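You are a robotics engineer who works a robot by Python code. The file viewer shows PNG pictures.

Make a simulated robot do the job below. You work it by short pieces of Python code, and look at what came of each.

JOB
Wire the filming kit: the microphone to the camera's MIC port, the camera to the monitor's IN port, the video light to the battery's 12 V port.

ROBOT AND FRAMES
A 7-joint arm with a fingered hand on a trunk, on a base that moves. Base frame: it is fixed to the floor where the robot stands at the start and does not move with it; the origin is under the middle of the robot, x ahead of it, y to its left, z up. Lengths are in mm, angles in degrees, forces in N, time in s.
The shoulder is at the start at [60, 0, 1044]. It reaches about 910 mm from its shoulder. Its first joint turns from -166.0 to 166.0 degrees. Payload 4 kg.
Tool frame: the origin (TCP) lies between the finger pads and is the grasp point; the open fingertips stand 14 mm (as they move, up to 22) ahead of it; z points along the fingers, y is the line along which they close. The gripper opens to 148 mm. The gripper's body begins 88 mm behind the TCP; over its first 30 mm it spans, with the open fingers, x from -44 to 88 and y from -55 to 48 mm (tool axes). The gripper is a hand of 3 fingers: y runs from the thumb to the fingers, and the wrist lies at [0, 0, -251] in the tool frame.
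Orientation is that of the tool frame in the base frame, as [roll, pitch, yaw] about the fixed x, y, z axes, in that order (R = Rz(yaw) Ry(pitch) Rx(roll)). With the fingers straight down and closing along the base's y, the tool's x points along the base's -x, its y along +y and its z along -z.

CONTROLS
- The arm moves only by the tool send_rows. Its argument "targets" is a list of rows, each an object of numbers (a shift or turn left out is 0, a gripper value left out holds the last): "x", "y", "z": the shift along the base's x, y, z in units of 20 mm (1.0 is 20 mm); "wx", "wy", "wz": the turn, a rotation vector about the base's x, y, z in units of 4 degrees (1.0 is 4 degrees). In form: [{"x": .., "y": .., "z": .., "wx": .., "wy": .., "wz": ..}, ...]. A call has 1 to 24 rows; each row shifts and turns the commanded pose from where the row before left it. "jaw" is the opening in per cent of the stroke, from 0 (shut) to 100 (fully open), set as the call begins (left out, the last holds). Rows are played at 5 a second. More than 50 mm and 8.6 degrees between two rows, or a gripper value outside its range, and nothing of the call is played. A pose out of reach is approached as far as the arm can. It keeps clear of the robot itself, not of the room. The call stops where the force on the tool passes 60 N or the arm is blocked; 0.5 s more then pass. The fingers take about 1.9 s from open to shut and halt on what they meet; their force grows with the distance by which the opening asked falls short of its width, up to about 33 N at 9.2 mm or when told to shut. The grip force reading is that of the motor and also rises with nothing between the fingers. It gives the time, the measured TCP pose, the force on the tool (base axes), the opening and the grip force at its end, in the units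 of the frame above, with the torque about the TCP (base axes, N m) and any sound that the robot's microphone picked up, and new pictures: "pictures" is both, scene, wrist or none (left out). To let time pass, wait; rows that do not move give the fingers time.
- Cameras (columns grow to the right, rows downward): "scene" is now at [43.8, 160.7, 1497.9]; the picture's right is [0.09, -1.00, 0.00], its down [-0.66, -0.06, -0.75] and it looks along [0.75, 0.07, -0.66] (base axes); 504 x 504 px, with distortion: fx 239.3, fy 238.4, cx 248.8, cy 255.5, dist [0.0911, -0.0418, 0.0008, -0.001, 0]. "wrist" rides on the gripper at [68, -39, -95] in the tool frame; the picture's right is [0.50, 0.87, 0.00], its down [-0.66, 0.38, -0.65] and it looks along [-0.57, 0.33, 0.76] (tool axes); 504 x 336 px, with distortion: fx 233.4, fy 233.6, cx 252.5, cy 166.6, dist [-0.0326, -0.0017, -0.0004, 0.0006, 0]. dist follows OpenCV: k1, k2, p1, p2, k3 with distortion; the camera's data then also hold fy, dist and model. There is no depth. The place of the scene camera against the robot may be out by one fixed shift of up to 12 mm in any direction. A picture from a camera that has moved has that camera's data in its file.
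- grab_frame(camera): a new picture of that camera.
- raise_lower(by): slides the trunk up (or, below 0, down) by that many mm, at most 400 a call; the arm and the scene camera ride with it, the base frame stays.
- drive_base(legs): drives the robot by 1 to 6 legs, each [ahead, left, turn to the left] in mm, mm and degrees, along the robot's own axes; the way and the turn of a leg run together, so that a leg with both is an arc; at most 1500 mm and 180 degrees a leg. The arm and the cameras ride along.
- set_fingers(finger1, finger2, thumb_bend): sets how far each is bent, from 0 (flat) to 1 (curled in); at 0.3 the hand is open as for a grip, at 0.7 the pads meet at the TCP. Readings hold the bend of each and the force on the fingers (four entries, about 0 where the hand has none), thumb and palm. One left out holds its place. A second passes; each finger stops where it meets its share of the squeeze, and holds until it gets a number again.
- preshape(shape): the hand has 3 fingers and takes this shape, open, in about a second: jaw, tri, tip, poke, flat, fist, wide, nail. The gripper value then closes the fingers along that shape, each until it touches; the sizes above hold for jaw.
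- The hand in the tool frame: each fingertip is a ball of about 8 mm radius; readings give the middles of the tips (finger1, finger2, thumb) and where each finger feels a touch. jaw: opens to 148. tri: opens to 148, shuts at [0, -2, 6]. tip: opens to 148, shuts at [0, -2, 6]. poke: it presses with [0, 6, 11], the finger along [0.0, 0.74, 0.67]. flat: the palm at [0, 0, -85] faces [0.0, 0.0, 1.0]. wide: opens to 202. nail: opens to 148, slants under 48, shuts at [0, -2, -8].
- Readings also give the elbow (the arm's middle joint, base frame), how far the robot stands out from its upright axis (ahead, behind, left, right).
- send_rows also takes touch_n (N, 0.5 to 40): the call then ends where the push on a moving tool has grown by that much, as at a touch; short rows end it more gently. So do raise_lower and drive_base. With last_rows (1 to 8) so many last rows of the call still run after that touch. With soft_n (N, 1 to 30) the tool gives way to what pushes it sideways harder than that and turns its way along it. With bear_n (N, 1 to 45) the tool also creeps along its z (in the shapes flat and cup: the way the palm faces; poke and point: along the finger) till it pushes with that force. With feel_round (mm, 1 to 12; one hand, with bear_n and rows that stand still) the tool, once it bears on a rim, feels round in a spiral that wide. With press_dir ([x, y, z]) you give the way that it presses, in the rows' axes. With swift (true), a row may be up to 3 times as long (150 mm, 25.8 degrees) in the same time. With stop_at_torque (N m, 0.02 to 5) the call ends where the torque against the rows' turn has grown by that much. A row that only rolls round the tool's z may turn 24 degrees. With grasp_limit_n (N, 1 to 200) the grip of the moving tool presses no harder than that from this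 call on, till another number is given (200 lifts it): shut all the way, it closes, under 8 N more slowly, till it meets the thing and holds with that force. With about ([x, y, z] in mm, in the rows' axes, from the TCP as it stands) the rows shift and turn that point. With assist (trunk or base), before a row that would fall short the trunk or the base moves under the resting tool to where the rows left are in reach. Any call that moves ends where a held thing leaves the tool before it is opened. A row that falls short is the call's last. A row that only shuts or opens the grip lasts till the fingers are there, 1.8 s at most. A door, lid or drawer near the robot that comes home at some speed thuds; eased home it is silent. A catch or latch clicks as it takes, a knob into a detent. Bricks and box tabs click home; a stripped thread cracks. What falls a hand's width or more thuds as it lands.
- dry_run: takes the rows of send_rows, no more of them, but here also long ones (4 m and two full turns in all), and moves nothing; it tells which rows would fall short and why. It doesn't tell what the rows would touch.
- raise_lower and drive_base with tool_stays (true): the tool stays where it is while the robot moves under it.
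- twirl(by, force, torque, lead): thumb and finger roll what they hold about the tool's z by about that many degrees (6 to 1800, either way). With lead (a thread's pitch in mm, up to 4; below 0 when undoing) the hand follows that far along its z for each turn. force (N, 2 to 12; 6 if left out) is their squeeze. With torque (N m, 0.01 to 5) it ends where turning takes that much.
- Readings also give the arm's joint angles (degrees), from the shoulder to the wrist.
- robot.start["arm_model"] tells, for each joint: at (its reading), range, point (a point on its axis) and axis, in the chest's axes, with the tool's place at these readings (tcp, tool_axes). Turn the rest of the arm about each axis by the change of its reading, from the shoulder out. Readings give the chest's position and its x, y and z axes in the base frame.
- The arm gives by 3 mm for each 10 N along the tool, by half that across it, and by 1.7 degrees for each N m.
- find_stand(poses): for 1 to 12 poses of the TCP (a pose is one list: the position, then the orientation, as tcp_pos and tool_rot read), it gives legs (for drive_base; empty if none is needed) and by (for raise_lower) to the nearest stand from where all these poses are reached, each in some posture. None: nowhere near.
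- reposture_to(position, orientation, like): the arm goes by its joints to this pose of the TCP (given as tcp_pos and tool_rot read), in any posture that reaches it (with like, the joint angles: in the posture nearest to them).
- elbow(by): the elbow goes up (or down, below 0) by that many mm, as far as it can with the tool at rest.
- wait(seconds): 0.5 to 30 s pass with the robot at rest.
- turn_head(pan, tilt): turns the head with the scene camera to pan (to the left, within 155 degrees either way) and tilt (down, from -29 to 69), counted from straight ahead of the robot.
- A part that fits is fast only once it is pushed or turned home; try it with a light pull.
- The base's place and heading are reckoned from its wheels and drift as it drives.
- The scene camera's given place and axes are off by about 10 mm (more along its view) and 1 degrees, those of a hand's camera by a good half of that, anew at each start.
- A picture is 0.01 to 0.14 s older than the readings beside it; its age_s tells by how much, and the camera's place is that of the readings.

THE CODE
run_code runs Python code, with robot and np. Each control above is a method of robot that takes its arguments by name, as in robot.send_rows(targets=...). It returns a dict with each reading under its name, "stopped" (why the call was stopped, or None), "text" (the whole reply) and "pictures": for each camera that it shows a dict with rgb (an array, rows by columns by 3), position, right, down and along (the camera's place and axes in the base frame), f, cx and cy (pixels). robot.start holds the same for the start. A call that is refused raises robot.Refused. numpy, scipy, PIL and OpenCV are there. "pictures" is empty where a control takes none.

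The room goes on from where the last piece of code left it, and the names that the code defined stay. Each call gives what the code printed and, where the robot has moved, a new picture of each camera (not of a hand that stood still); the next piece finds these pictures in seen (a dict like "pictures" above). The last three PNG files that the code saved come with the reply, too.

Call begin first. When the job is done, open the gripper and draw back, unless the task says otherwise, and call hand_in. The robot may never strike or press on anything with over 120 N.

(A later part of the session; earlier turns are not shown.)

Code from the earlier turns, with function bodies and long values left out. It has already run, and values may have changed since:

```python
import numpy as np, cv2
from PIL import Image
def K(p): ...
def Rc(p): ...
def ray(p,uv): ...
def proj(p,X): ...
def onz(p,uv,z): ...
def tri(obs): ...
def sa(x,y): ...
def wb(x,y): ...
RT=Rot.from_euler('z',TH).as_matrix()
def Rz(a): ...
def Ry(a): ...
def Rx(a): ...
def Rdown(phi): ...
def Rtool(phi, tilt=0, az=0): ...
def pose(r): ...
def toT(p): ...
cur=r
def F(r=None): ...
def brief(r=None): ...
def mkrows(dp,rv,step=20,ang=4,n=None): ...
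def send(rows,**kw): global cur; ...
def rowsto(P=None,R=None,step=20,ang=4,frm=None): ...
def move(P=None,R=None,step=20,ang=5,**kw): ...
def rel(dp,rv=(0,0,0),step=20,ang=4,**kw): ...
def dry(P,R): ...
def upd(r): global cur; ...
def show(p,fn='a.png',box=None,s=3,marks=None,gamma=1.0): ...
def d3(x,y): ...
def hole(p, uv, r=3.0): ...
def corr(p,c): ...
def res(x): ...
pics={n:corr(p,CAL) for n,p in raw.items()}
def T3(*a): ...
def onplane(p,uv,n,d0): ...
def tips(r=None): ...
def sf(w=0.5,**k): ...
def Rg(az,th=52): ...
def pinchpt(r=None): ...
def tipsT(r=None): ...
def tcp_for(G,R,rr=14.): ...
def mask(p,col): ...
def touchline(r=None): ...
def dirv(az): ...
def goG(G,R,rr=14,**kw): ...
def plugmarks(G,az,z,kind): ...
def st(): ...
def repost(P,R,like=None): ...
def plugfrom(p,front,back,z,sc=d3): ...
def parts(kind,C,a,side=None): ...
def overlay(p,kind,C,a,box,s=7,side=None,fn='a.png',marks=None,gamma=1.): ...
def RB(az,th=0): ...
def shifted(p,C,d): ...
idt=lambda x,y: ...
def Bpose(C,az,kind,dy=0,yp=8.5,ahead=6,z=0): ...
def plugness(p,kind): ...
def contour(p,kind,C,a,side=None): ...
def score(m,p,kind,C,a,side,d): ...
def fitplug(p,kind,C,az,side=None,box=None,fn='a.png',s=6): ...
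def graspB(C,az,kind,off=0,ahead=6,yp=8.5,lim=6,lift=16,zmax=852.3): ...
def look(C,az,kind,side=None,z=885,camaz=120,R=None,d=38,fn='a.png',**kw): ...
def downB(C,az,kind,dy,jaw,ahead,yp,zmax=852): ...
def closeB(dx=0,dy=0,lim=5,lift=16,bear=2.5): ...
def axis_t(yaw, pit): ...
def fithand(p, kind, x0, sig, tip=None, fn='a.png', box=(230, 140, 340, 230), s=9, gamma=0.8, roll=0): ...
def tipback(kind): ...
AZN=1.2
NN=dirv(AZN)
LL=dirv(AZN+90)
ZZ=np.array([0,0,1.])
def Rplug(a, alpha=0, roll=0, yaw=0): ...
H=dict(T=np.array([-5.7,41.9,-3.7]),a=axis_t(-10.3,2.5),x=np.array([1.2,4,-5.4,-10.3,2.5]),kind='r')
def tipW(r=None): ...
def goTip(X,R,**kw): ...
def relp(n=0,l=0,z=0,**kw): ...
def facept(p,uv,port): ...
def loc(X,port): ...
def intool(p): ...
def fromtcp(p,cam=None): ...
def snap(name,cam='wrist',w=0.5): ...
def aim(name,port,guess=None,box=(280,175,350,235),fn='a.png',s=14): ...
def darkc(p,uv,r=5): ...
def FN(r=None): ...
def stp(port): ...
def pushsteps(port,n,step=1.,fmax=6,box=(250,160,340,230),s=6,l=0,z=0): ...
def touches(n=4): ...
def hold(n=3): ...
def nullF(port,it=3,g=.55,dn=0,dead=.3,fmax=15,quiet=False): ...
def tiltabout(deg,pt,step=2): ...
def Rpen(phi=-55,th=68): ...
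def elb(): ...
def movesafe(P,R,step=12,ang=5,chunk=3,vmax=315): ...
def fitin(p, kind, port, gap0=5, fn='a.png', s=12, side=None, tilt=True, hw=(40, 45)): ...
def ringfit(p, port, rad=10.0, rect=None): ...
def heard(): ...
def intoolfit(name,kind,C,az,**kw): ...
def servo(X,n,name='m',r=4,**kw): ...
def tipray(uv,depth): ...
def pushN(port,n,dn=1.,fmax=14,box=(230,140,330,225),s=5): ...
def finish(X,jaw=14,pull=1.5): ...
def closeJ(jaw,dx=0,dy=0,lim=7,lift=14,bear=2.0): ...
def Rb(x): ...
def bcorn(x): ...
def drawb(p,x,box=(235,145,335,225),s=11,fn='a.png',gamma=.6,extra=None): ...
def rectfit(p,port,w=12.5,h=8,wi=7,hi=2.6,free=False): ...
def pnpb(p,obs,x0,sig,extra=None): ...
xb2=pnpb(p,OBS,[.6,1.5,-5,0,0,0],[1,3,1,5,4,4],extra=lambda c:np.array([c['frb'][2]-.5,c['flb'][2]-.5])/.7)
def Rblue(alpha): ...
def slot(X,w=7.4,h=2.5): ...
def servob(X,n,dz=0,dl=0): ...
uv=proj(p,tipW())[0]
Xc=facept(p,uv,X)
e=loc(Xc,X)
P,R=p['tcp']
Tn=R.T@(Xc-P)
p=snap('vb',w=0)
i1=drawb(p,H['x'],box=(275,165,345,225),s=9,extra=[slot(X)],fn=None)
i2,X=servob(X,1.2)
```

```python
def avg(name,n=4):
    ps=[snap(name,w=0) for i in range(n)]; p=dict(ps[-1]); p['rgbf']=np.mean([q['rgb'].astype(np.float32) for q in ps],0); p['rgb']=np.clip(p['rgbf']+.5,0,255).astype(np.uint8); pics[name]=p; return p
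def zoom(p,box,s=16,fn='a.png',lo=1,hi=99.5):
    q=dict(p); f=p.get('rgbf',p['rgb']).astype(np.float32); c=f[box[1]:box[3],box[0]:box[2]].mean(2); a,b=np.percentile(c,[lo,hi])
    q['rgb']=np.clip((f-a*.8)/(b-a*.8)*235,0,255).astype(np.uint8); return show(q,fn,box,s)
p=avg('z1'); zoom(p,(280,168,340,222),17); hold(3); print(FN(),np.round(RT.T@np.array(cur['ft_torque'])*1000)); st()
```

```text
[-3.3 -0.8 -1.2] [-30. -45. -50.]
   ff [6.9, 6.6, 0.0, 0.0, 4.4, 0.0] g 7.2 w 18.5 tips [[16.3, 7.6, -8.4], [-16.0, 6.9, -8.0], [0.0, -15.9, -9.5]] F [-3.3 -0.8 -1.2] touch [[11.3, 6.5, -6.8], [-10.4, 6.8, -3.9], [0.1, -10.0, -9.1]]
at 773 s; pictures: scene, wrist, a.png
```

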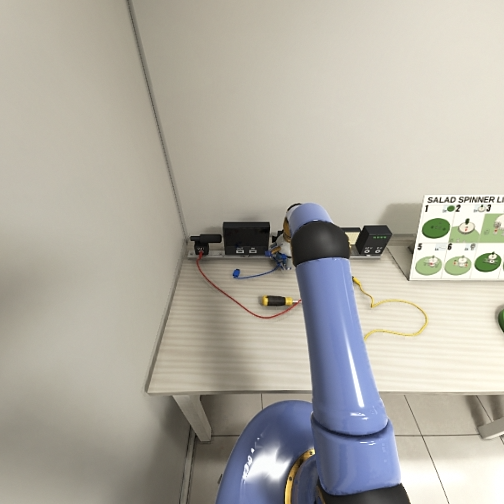

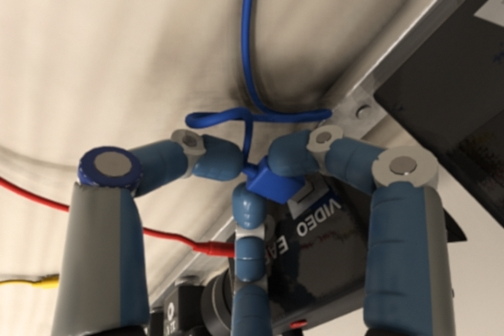

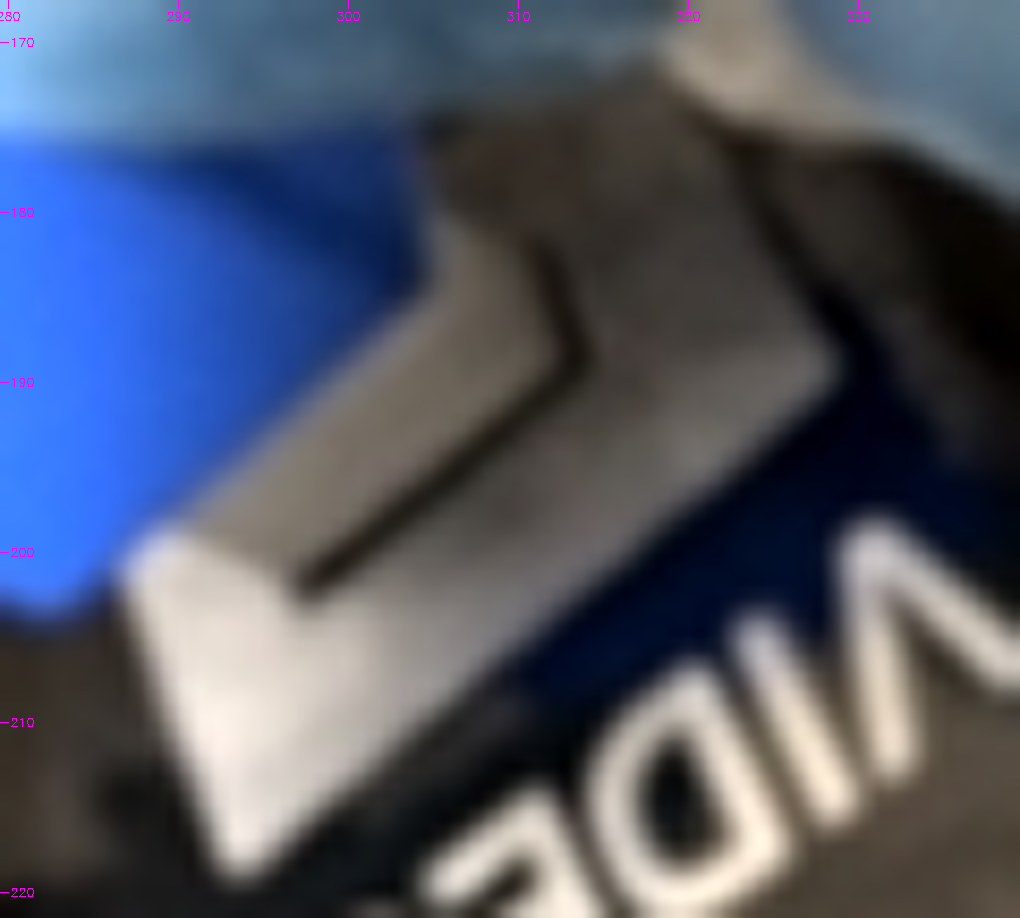

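```python
ims=[]
def stepb(n=0,l=0,z=0):
    send(mkrows(NN*n+LL*l+ZZ*z,[0,0,0],step=1.5)+[{}]*3); print((n,l,z),'F',FN(),'Tq',np.round(RT.T@np.array(cur['ft_torque'])*1000),cur['finger forces'],cur['width'],heard())
    ims.append(zoom(snap('t',w=0),(272,168,332,222),7,fn=None))
def sheet(k=3):
    global ims
    a=ims[-6:]
    while len(a)%k: a.append(np.zeros_like(a[0]))
    Image.fromarray(np.vstack([np.hstack(a[i:i+k]) for i in range(0,len(a),k)])).save('a.png'); ims=[]
stepb(-2.2); stepb(0,.6,.4); stepb(1.3); stepb(1.3); sheet(2); st()
```

```text
(-2.2, 0, 0) F [0.3 0.1 0.2] Tq [  8. -12. -10.] [7.2, 6.7, 0.1, 0.0, 3.1, 0.0] 18.4 []
(0, 0.6, 0.4) F [0.1 0.2 0.1] Tq [42. 52.  0.] [7.5, 6.6, 0.1, 0.0, 3.3, 0.0] 18.3 []
(1.3, 0, 0) F [-2.2 -0.5 -0.8] Tq [31.  4. 10.] [7.6, 6.5, 0.0, 0.0, 4.5, 0.1] 18.2 []
(1.3, 0, 0) F [-4.7  0.  -1.4] Tq [  0.   0. -30.] [7.8, 6.8, 0.0, 0.0, 5.4, 0.1] 18.3 []
   ff [7.8, 6.8, 0.0, 0.0, 5.4, 0.1] g 6.9 w 18.3 tips [[16.0, 6.8, -7.9], [-16.3, 5.9, -8.0], [0.5, -16.7, -9.1]] F [-4.7 -0.1 -1.4] touch [[10.6, 7.0, -7.6], [-9.4, 6.8, -5.5], [0.3, -10.0, -9.3]]
at 776 s; pictures: scene, wrist, a.png
```

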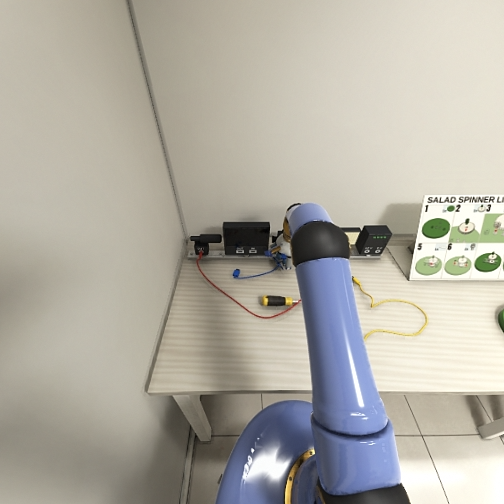

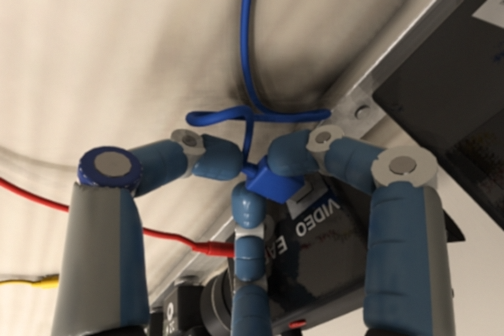

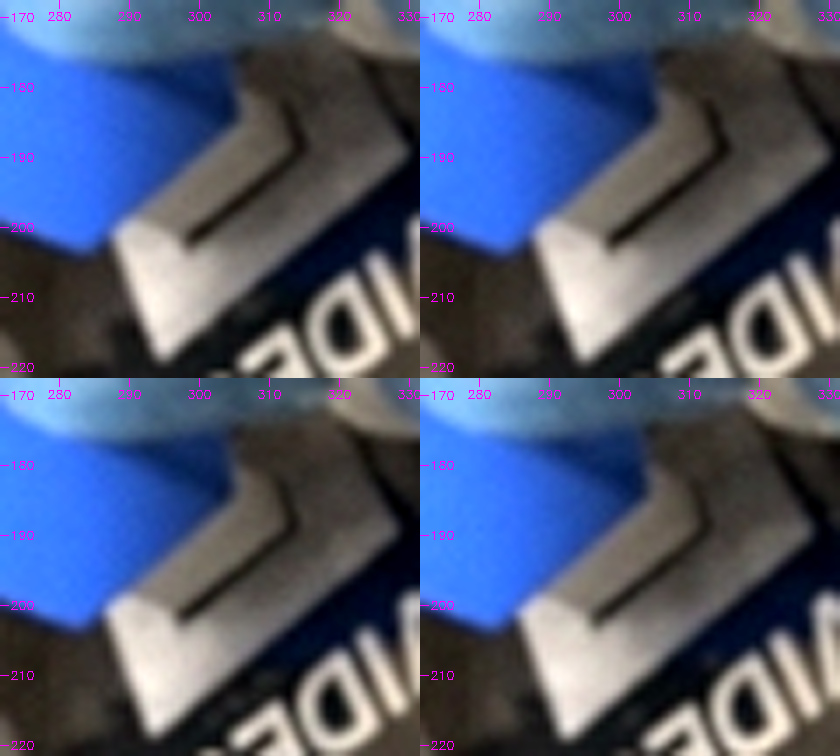

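```python
for i in range(4): stepb(.3,0,1.1)
sheet(2); st()
```

```text
(0.3, 0, 1.1) F [-4.6 -0.2 -1.8] Tq [ 15. -24.   0.] [8.0, 6.6, 0.0, 0.0, 5.2, 0.0] 18.4 []
(0.3, 0, 1.1) F [-4.8 -0.2 -2. ] Tq [-25.  26.   0.] [8.6, 6.6, 0.0, 0.0, 5.3, 0.1] 18.4 []
(0.3, 0, 1.1) F [-5.1 -0.  -2.6] Tq [-25.  26. -10.] [9.3, 6.4, 0.0, 0.1, 5.8, 0.0] 18.4 []
(0.3, 0, 1.1) F [-6.  -0.2 -3.1] Tq [12. 59.  0.] [10.1, 6.3, 0.1, 0.0, 6.2, 0.0] 18.5 []
   ff [10.1, 6.3, 0.1, 0.0, 6.2, 0.0] g 6.7 w 18.5 tips [[16.0, 6.8, -7.9], [-16.3, 5.9, -8.0], [0.5, -16.7, -9.1]] F [-6.  -0.3 -3.1] touch [[10.7, 6.4, -4.2], [-9.9, 6.2, -6.0], [0.6, -10.4, -9.2]]
at 780 s; pictures: scene, wrist, a.png
```

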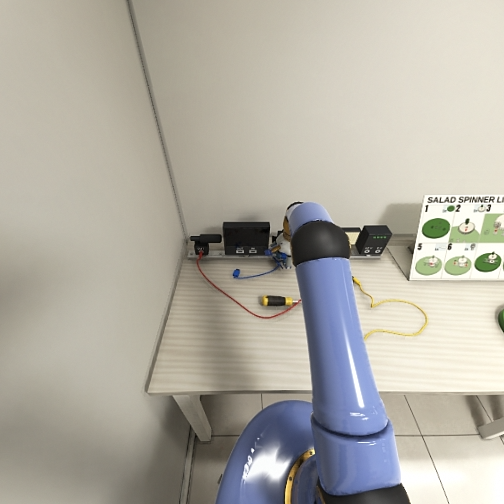

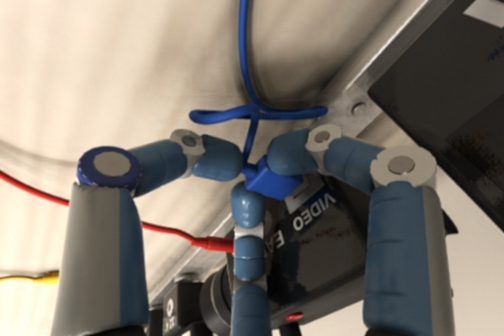

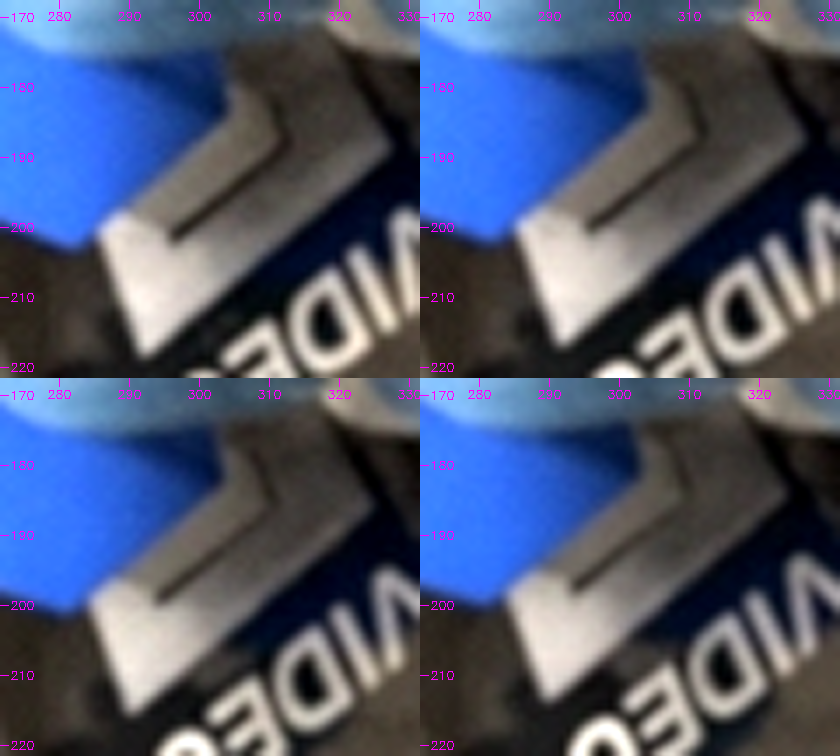

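```python
stepb(1,0,-.5); 
for i in range(3):
    if FN()[0]>-11: stepb(1.3,0,-.2)
sheet(2); st()
```

```text
(1, 0, -0.5) F [-8.5 -0.1 -3.3] Tq [-36.  69. -40.] [10.0, 6.7, 0.1, 0.0, 7.6, 0.0] 18.5 []
(1.3, 0, -0.2) F [-10.   -0.4  -3. ] Tq [-71.   5. -30.] [10.1, 6.9, 0.0, 0.0, 8.2, 0.0] 18.5 []
(1.3, 0, -0.2) F [-12.   -0.3  -2.8] Tq [-11.  43. -70.] [10.6, 7.0, 0.1, 0.0, 8.9, 0.0] 18.5 []
   ff [10.6, 7.0, 0.1, 0.0, 8.9, 0.0] g 7.1 w 18.5 tips [[17.4, 5.7, -8.0], [-16.2, 4.4, -7.7], [0.2, -17.0, -9.2]] F [-12.   -0.5  -2.8] touch [[11.6, 5.6, -3.6], [-9.6, 4.6, -5.9], [0.1, -11.8, -7.5]]
at 783 s; pictures: scene, wrist, a.png
```

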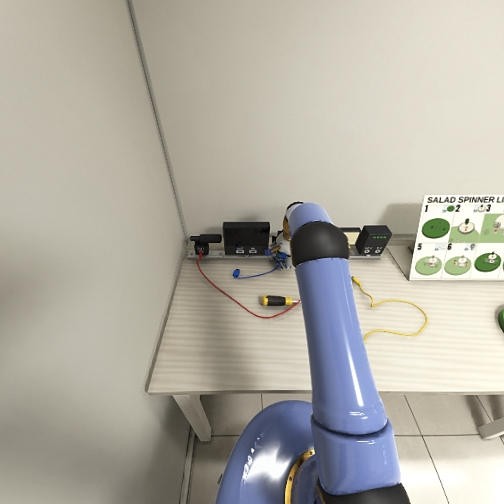

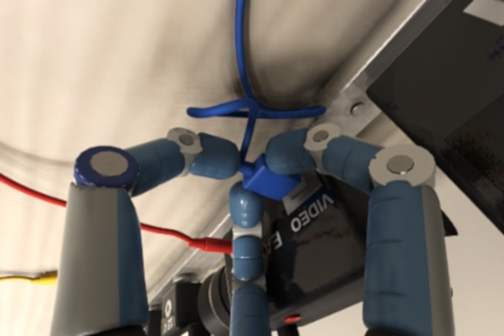

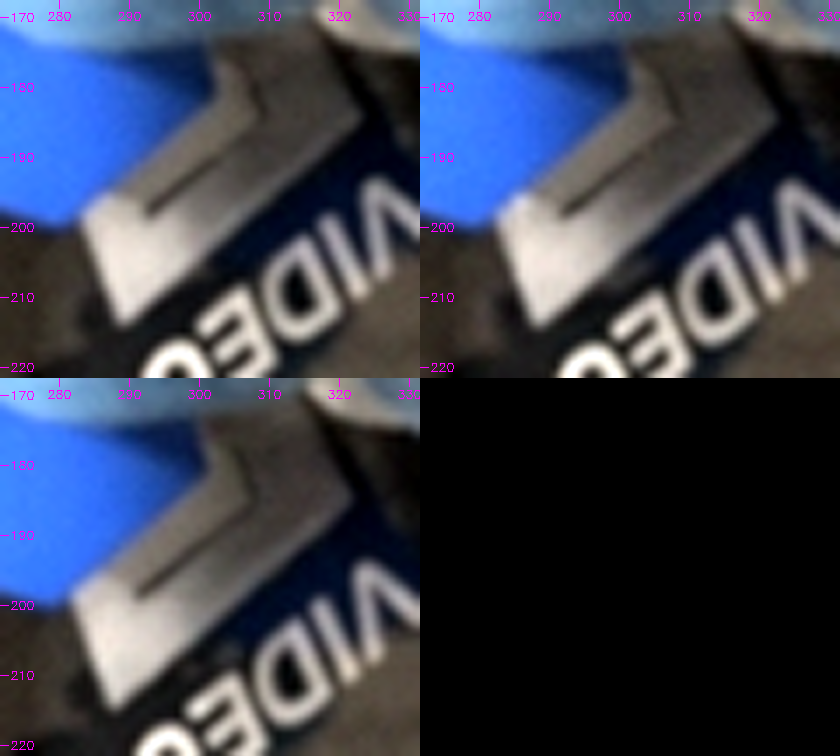

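```python
stepb(-2.5,0,-.4); ims=[]
p=avg('z2'); zoom(p,(230,145,335,225),12,lo=.5,hi=99.9); X=rectfit(p,X,14.95,9.1,7.3,2.3); st()
```

```text
(-2.5, 0, -0.4) F [-7.5 -0.1 -2.4] Tq [-43.  40. -50.] [9.1, 7.3, 0.1, 0.1, 7.3, 0.1] 18.3 []
rect [891.   11.  896.1] [-1.551, 0.986] q 0.21
   ff [9.1, 7.3, 0.1, 0.1, 7.3, 0.1] g 7.0 w 18.3 tips [[17.4, 5.7, -8.0], [-16.7, 5.4, -8.3], [0.2, -17.0, -9.2]] F [-7.5 -0.3 -2.4] touch [[10.7, 6.8, -4.0], [-10.2, 5.1, -5.6], [0.5, -11.8, -7.9]]
at 784 s; pictures: scene, wrist, a.png
```

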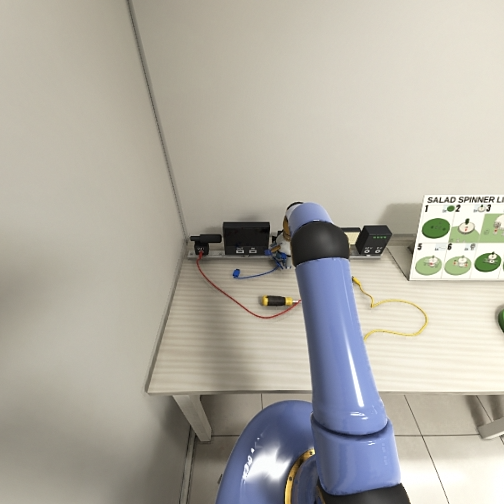

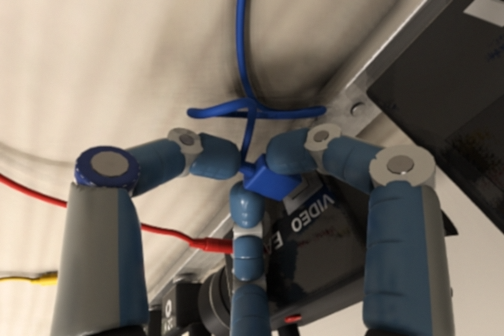

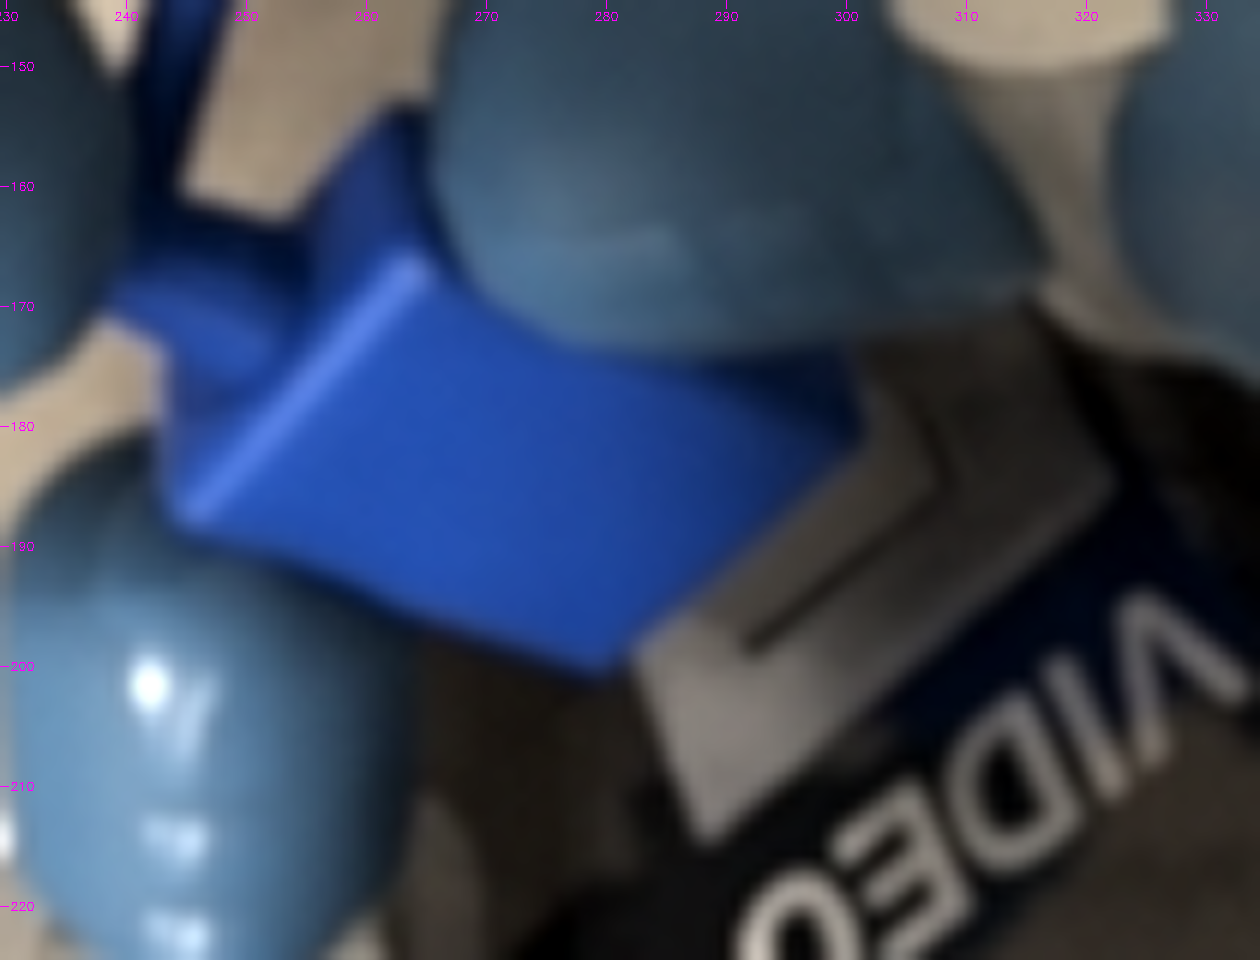

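```python
def cock(X,hinge=(.3,6,-5.)):
    P,R=pose(cur); h=P+R@np.array(hinge); d=loc(X,h); print('  slot from hinge',d,'nose-up %.1f yaw-left %.1f'%(np.degrees(np.arctan2(d[2],d[0])),np.degrees(np.arctan2(d[1],d[0])))); return d
cock(X)
x2=pnpb(p,dict(rlt=(264.3,164.8),rrt=(243.7,188),frt=(280,201.7),flt=(302,181.5),rlb=(262.5,152.3)),[.6,-2,-5.8,-3,5,-2],[.7,3,.7,6,8,4])
M=pose(cur)[1]@Rb(x2); print('world axis',M[:,0],'nose-up',np.degrees(np.arcsin(M[2,0])),'yaw',np.degrees(np.arctan2(M[1,0],M[0,0]))-AZN,'roll',np.degrees(np.arcsin(M[2,1])))
stepb(-2.2,0,0)
send([{}]*4,grasp_limit_n=3); st()
stepb(0,0,1.2); stepb(0,0,1.2); stepb(0,0,1.2); sheet(2)
p=avg('z3'); zoom(p,(230,145,335,225),12,lo=.5,hi=99.9,fn='b.png'); X=rectfit(p,X,14.95,9.1,7.3,2.3); st(); cock(X)
```

```text
slot from hinge [27.2 -3.   0.5] nose-up 0.9 yaw-left -6.4
x [ 0.5 -2.  -5.2 -4.1  6.4 -1.9] res [ 0.4  0.3 -0.1  0.2  0.1  0.   0.2  0.3 -0.6 -0.7 -0.1  0.   0.4 -0.1
  0.1  0. ] tip [-1.9 31.3 -1.4]
world axis [ 1.  -0.   0.1] nose-up 7.2617946067869354 yaw -1.3372900366615976 roll 0.18683594222606295
(-2.2, 0, 0) F [-3.5 -0.2 -0.8] Tq [ 17. -14. -60.] [8.5, 7.7, 0.0, 0.1, 5.1, 0.1] 18.2 []
   ff [6.9, 5.0, 0.1, 0.0, 3.0, 0.0] g 3.4 w 18.3 tips [[16.6, 7.0, -7.1], [-16.1, 6.3, -8.6], [0.1, -17.5, -8.8]] F [-3.5 -0.3 -0.9] touch [[11.4, 7.6, -3.7], [-10.0, 5.6, -6.9], [0.6, -9.7, -9.0]]
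(0, 0, 1.2) F [-5.1  0.1 -2.4] Tq [  1.  51. -30.] [7.8, 4.4, 0.0, 0.1, 3.4, 0.0] 17.9 []
(0, 0, 1.2) F [-4.9 -0.2 -2.7] Tq [-13.  84.   0.] [8.0, 4.3, 0.1, 0.1, 3.5, 0.1] 17.9 []
(0, 0, 1.2) F [-5.1 -0.2 -2.6] Tq [ 15. 119.   0.] [7.6, 4.4, 0.0, 0.0, 3.8, 0.1] 17.9 []
rect [891.   10.9 895.1] [-1.843, 0.999] q 0.21
   ff [7.6, 4.4, 0.0, 0.0, 3.8, 0.1] g 3.1 w 17.9 tips [[16.6, 7.0, -7.1], [-16.2, 6.9, -7.7], [0.0, -15.8, -9.2]] F [-5.1 -0.3 -2.6] touch [[11.4, 8.4, -2.2], [-10.1, 6.6, -6.9], [-0.1, -11.5, -7.8]]
  slot from hinge [29.4 -3.8 -3.6] nose-up -6.9 yaw-left -7.4
at 789 s; pictures: scene, wrist, a.png, b.png
```

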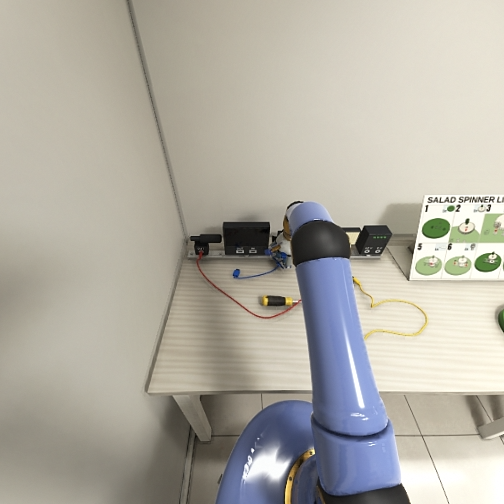

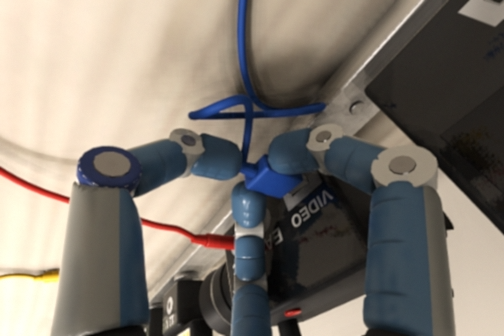

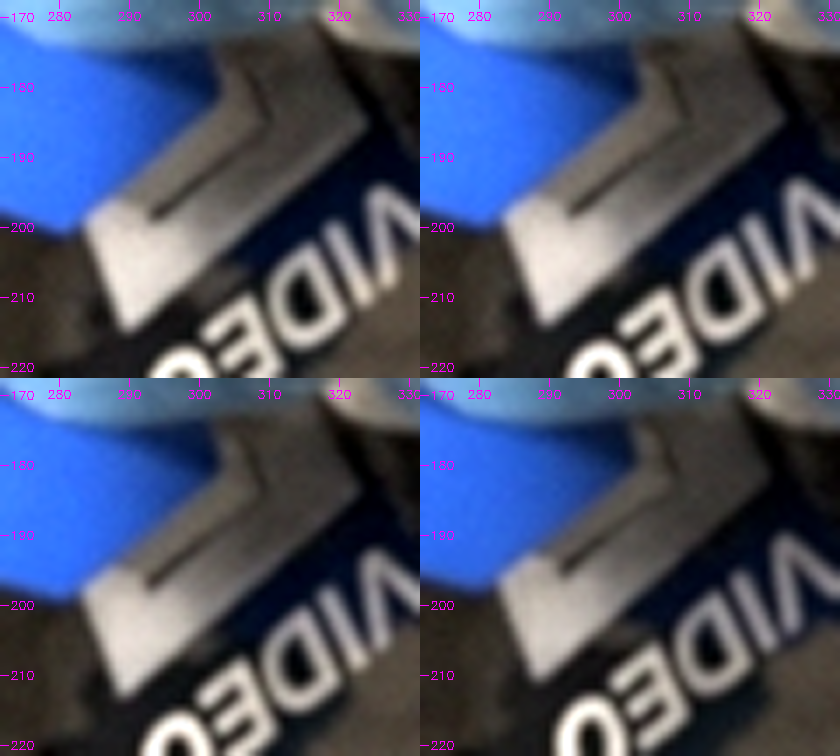

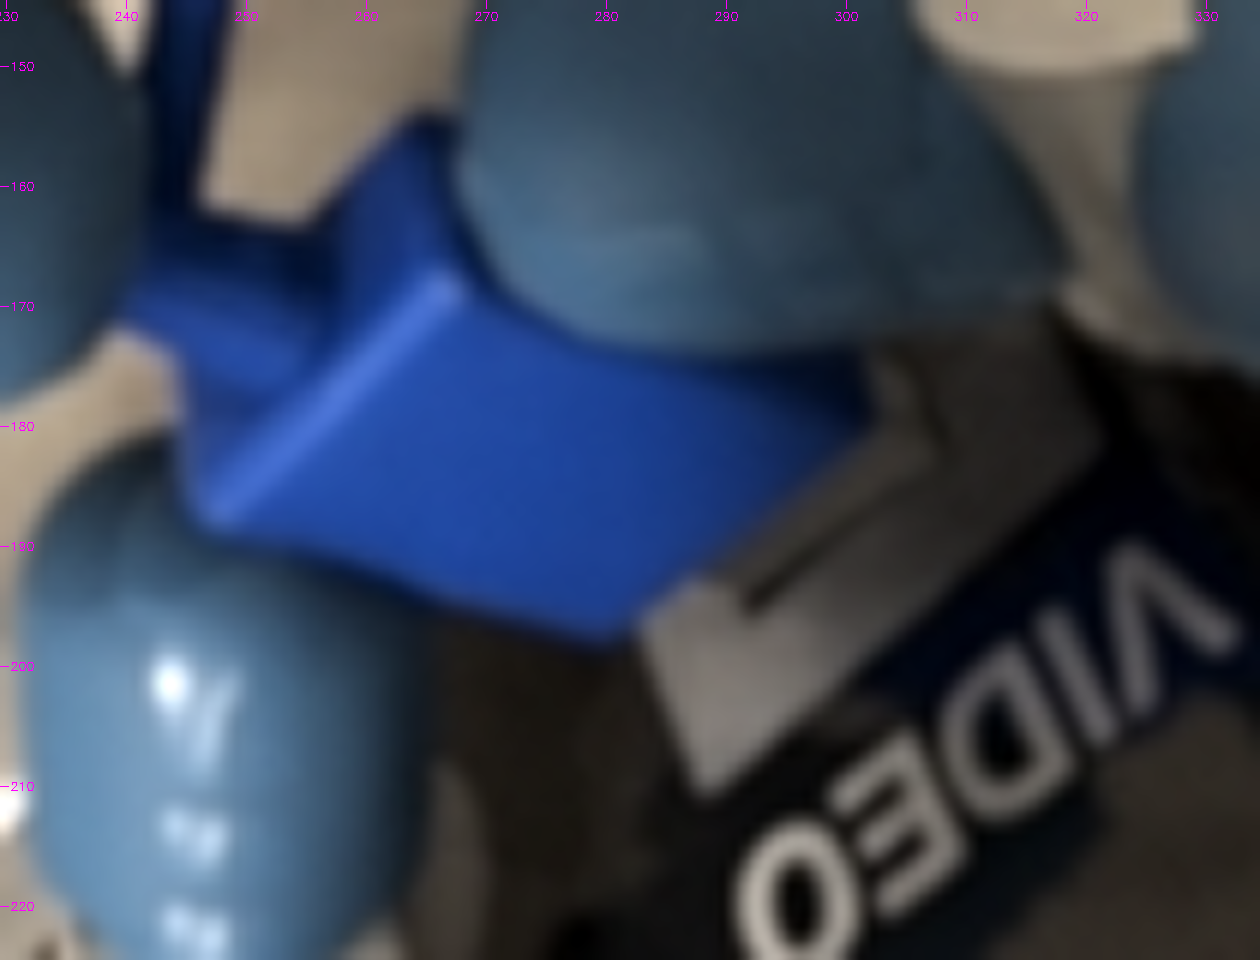

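```python
def wpose(p,obs,x0=[.6,-1,-5.8,-3,12,-2],sig=[.7,3,.7,6,12,4]):
    x=pnpb(p,obs,x0,sig); M=p['tcp'][1]@Rb(x); print('world nose-up %.1f yaw %.1f roll %.1f'%(np.degrees(np.arcsin(M[2,0])),np.degrees(np.arctan2(M[1,0],M[0,0]))-AZN,np.degrees(np.arcsin(M[2,1])))); return x
x3=wpose(p,dict(rlt=(266.8,166.5),rrt=(246,189),frt=(280.5,199),flt=(303,179.8),rlb=(264.5,152.8)))
X=facept(p,proj(p,X)[0],X-NN*3); RS=.973
for i in range(2):
    tiltabout(4,(.3,6,-5),step=2); print(FN(),np.round(RT.T@np.array(cur['ft_torque'])*1000)); st()
p=avg('z4'); zoom(p,(230,145,335,225),12,lo=.5,hi=99.9); X=rectfit(p,X,14.95*RS,9.1*RS,7.3*RS,2.3*RS); cock(X); brief()
```

```text
x [ 0.6 -0.9 -5.3 -4.8 12.1 -0.4] res [ 0.8  0.4 -0.1 -0.2  0.3  0.   0.   0.4 -1.1 -0.5  0.   0.   0.4 -0.2
  0.   0.2] tip [-2.1 31.7  1.7]
world nose-up 1.4 yaw -1.7 roll 2.0
[-5.1  0.3 -2.9] [-41.  50. -10.]
   ff [7.9, 4.0, 0.1, 0.0, 4.4, 0.0] g 3.5 w 17.9 tips [[16.6, 7.0, -7.1], [-16.2, 6.9, -7.7], [0.0, -15.8, -9.2]] F [-5.1  0.2 -2.9] touch [[10.3, 8.0, -2.0], [-10.6, 6.8, -7.1], [0.2, -11.9, -7.5]]
[-5.   0.1 -3.7] [-42.  91. -20.]
   ff [8.8, 3.7, 0.0, 0.1, 4.9, 0.0] g 2.7 w 18.0 tips [[18.1, 6.3, -6.9], [-16.2, 6.9, -7.7], [0.0, -15.8, -9.2]] F [-5.   0.  -3.7] touch [[10.2, 8.2, -0.9], [-10.1, 6.7, -7.4], [0.3, -9.9, -7.8]]
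rect [888.   13.2 900.2] [-1.751, 0.89] q 0.22
  slot from hinge [25.6 -1.5  0.4] nose-up 1.0 yaw-left -3.3
t791 stop: None P [858.7  13.7 892.9] z [0.37, 0.04, -0.93] F [-5.   0.  -3.7] w 18.0 g 2.7 ff [8.8, 3.7, 0.0, 0.1, 4.9, 0.0] J [-7, 48, -11, 80, 19, 32, -17]
at 791 s; pictures: scene, wrist, a.png
```

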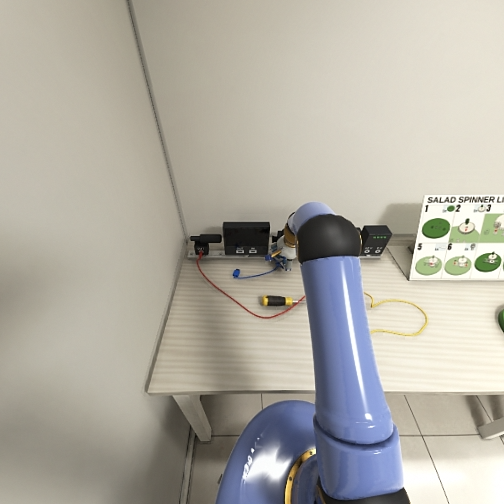

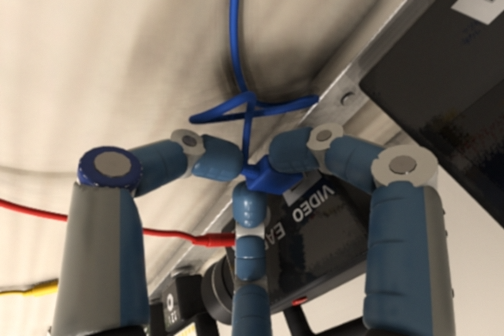

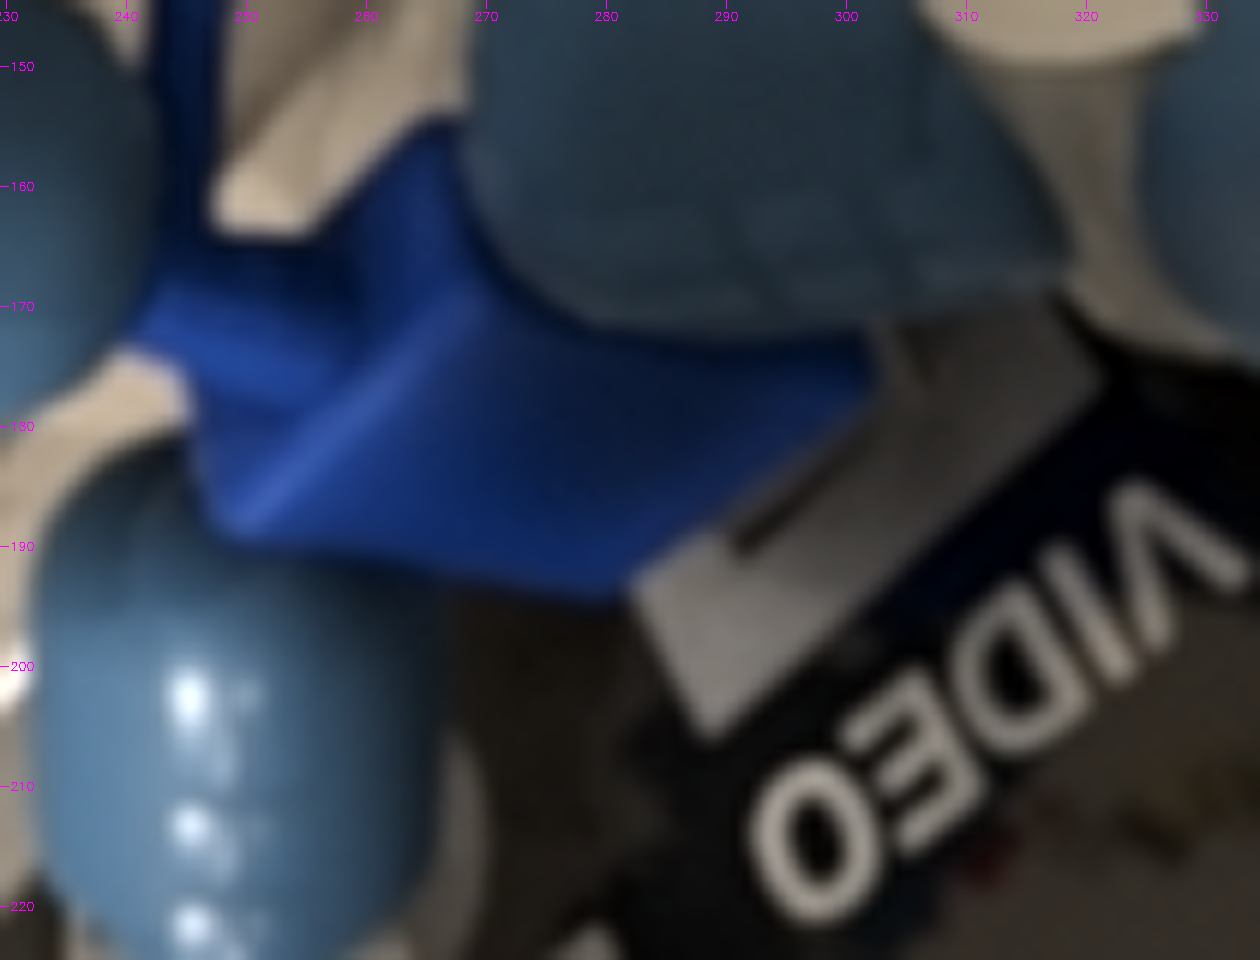

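```python
x4=wpose(p,dict(rlt=(268.5,168.5),rrt=(247.5,189.7),frt=(280.5,195),flt=(303.3,177),rlb=(265.5,153.5)),x0=[.6,-1,-5.8,-3,20,0])
stepb(0,0,-1.0); stepb(0,0,-.8)
send([{}]*4,grasp_limit_n=8); st()
stepb(1.3,0,-.3); stepb(1.3,0,-.3); sheet(2); st()
```

```text
x [ 0.7 -0.3 -5.5 -4.3 18.9  2.6] res [ 1.1  0.4  0.1 -0.4  0.4  0.  -0.2  0.5 -1.4 -0.5  0.1  0.1  0.2 -0.1
 -0.   0.3] tip [-1.7 31.3  5.3]
world nose-up 2.8 yaw -1.0 roll 4.9
(0, 0, -1.0) F [-4.6  0.1 -2.9] Tq [-19.  55. -10.] [8.3, 3.7, 0.0, 0.0, 4.6, 0.0] 18.0 []
(0, 0, -0.8) F [-4.5  0.5 -2.2] Tq [-64.  34.  20.] [7.5, 3.7, 0.0, 0.1, 4.4, 0.0] 18.0 []
   ff [8.6, 7.3, 0.0, 0.0, 6.6, 0.1] g 7.7 w 17.9 tips [[16.8, 7.2, -7.0], [-16.2, 6.9, -7.7], [0.4, -15.0, -10.4]] F [-4.5 -0.2 -1.6] touch [[11.7, 7.0, -3.2], [-9.5, 7.2, -3.4], [0.2, -10.1, -8.2]]
(1.3, 0, -0.3) F [-6.3 -0.  -1.3] Tq [-20.   4.  10.] [9.0, 7.3, 0.1, 0.1, 7.3, 0.0] 18.0 []
(1.3, 0, -0.3) F [-8.4  0.5 -1.2] Tq [-63. -58. -20.] [9.3, 7.6, 0.1, 0.1, 8.4, 0.0] 18.1 []
   ff [9.3, 7.6, 0.1, 0.1, 8.4, 0.0] g 8.4 w 18.1 tips [[16.8, 6.3, -7.2], [-15.0, 5.1, -8.4], [-0.2, -16.3, -9.9]] F [-8.4  0.4 -1.2] touch [[12.1, 5.3, -4.8], [-9.1, 5.5, -5.9], [0.1, -11.4, -8.4]]
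at 796 s; pictures: scene, wrist, a.png
```

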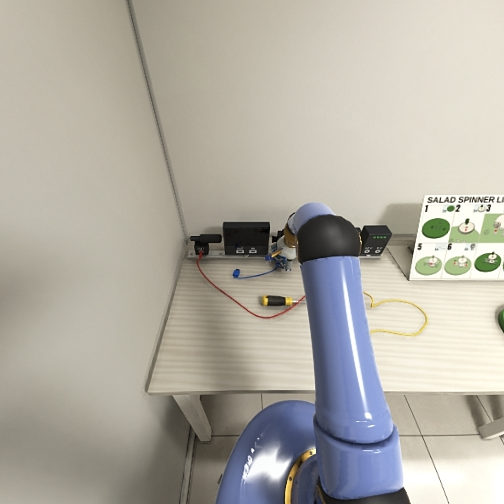

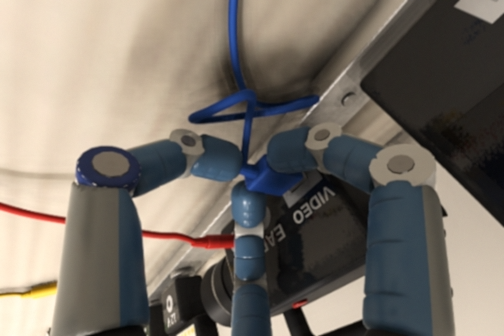

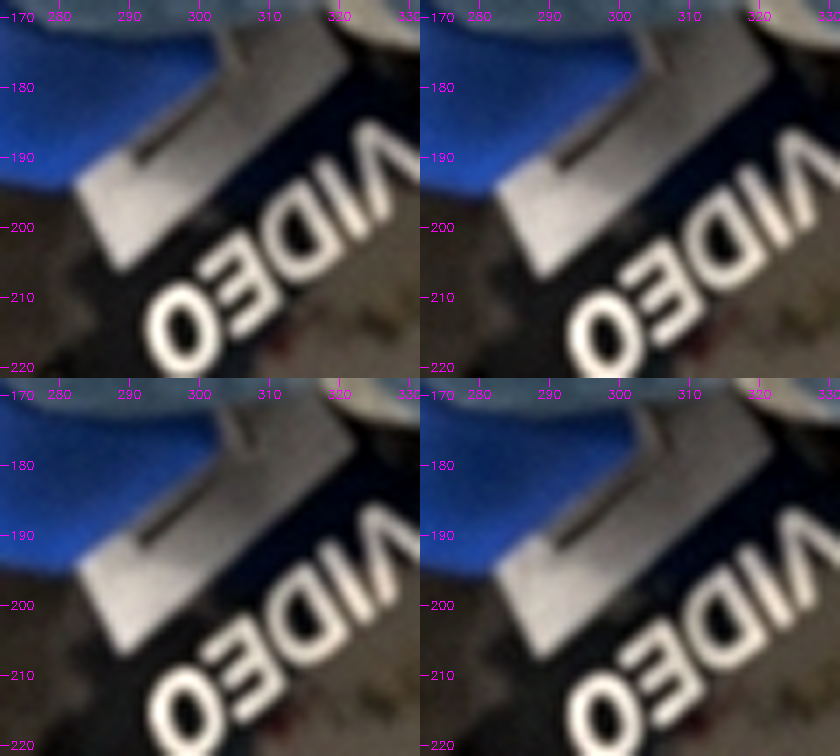

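```python
def rotabout(rv,pt=(.3,6,-5),step=1.5):
    ab=(RT@pose(cur)[1]@np.array(pt,float)).tolist()
    send(mkrows([0,0,0],rv,ang=step)+[{}]*4,about=ab); print('rot',np.round(rv,1),'F',FN(),'Tq',np.round(RT.T@np.array(cur['ft_torque'])*1000),cur['finger forces'],heard())
    ims.append(zoom(snap('t',w=0),(272,168,332,222),7,fn=None))
rotabout(-NN*2.5); rotabout(-NN*2.0)
stepb(1.3,0,-.2); stepb(1.3,0,-.2); sheet(2); st()
```

```text
rot [-2.5 -0.1 -0. ] F [-8.1  0.1 -1.2] Tq [ 13. -34.   0.] [9.0, 7.6, 0.0, 0.0, 8.4, 0.1] []
rot [-2. -0. -0.] F [-7.7 -0.2 -1. ] Tq [-20.   4. -10.] [8.6, 7.8, 0.0, 0.0, 8.2, 0.0] []
(1.3, 0, -0.2) F [-8.3 -0.4 -1.7] Tq [-22. -57. -20.] [9.3, 7.3, 0.0, 0.0, 8.5, 0.0] 18.6 []
(1.3, 0, -0.2) F [-9.7 -0.1 -1.6] Tq [  4. -31. -10.] [8.8, 7.7, 0.1, 0.0, 9.0, 0.0] 18.7 []
   ff [8.8, 7.7, 0.1, 0.0, 9.0, 0.0] g 7.3 w 18.7 tips [[16.8, 6.3, -7.2], [-15.1, 5.0, -8.0], [-0.2, -16.4, -8.4]] F [-9.7 -0.3 -1.6] touch [[11.9, 6.2, -5.8], [-9.4, 6.9, -5.2], [0.5, -11.5, -7.5]]
at 800 s; pictures: scene, wrist, a.png
```

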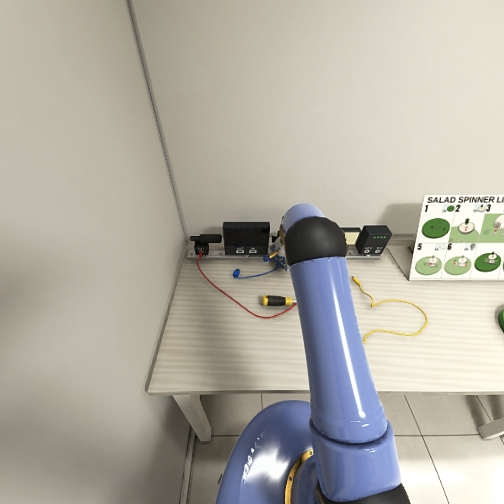

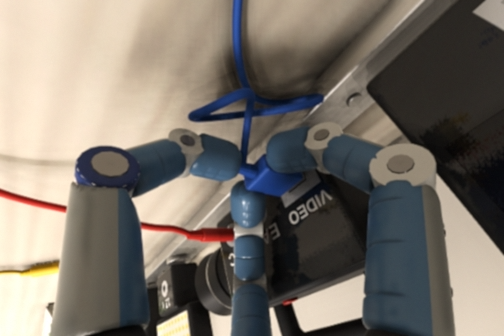

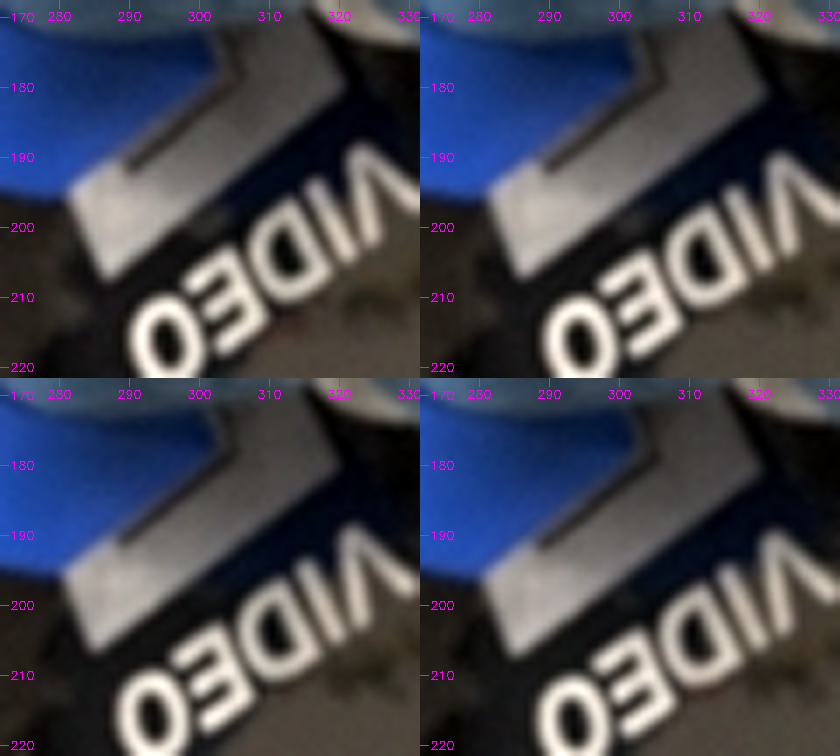

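```python
send([{}]*3,grasp_limit_n=12)
for i in range(6):
    f=FN(); stepb(1.3,np.clip(.4*f[1],-.5,.5),np.clip(.3*(f[2]+.5),-.5,.5))
    if heard() or FN()[0]<-19: break
sheet(3); st()
```

```text
(1.3, np.float64(0.04886541469125638), np.float64(-0.2729999999999999)) F [-12.1  -0.2  -1.4] Tq [-69. -36. -90.] [12.2, 10.3, 0.0, 0.0, 13.2, 0.1] 17.9 []
(1.3, np.float64(-0.08038173496218255), np.float64(-0.2819999999999999)) F [-13.3  -0.9  -2.2] Tq [-39.   8.  30.] [13.2, 10.7, 0.1, 0.0, 12.9, 0.1] 17.9 []
(1.3, np.float64(-0.36404979079137884), np.float64(-0.5)) F [-10.9  -1.1  -1.2] Tq [-51.   1. -20.] [11.9, 10.0, 0.1, 0.0, 11.9, 0.0] 17.6 ['heard: snap']
   ff [11.9, 10.0, 0.1, 0.0, 11.9, 0.0] g 11.3 w 17.6 tips [[16.5, 5.3, -7.7], [-15.1, 5.0, -8.0], [1.2, -15.9, -9.3]] F [-10.9  -1.4  -1.2] touch [[12.6, 4.7, -7.3], [-8.5, 5.2, -3.9], [0.5, -11.1, -7.6]]
at 804 s; pictures: scene, wrist, a.png
```

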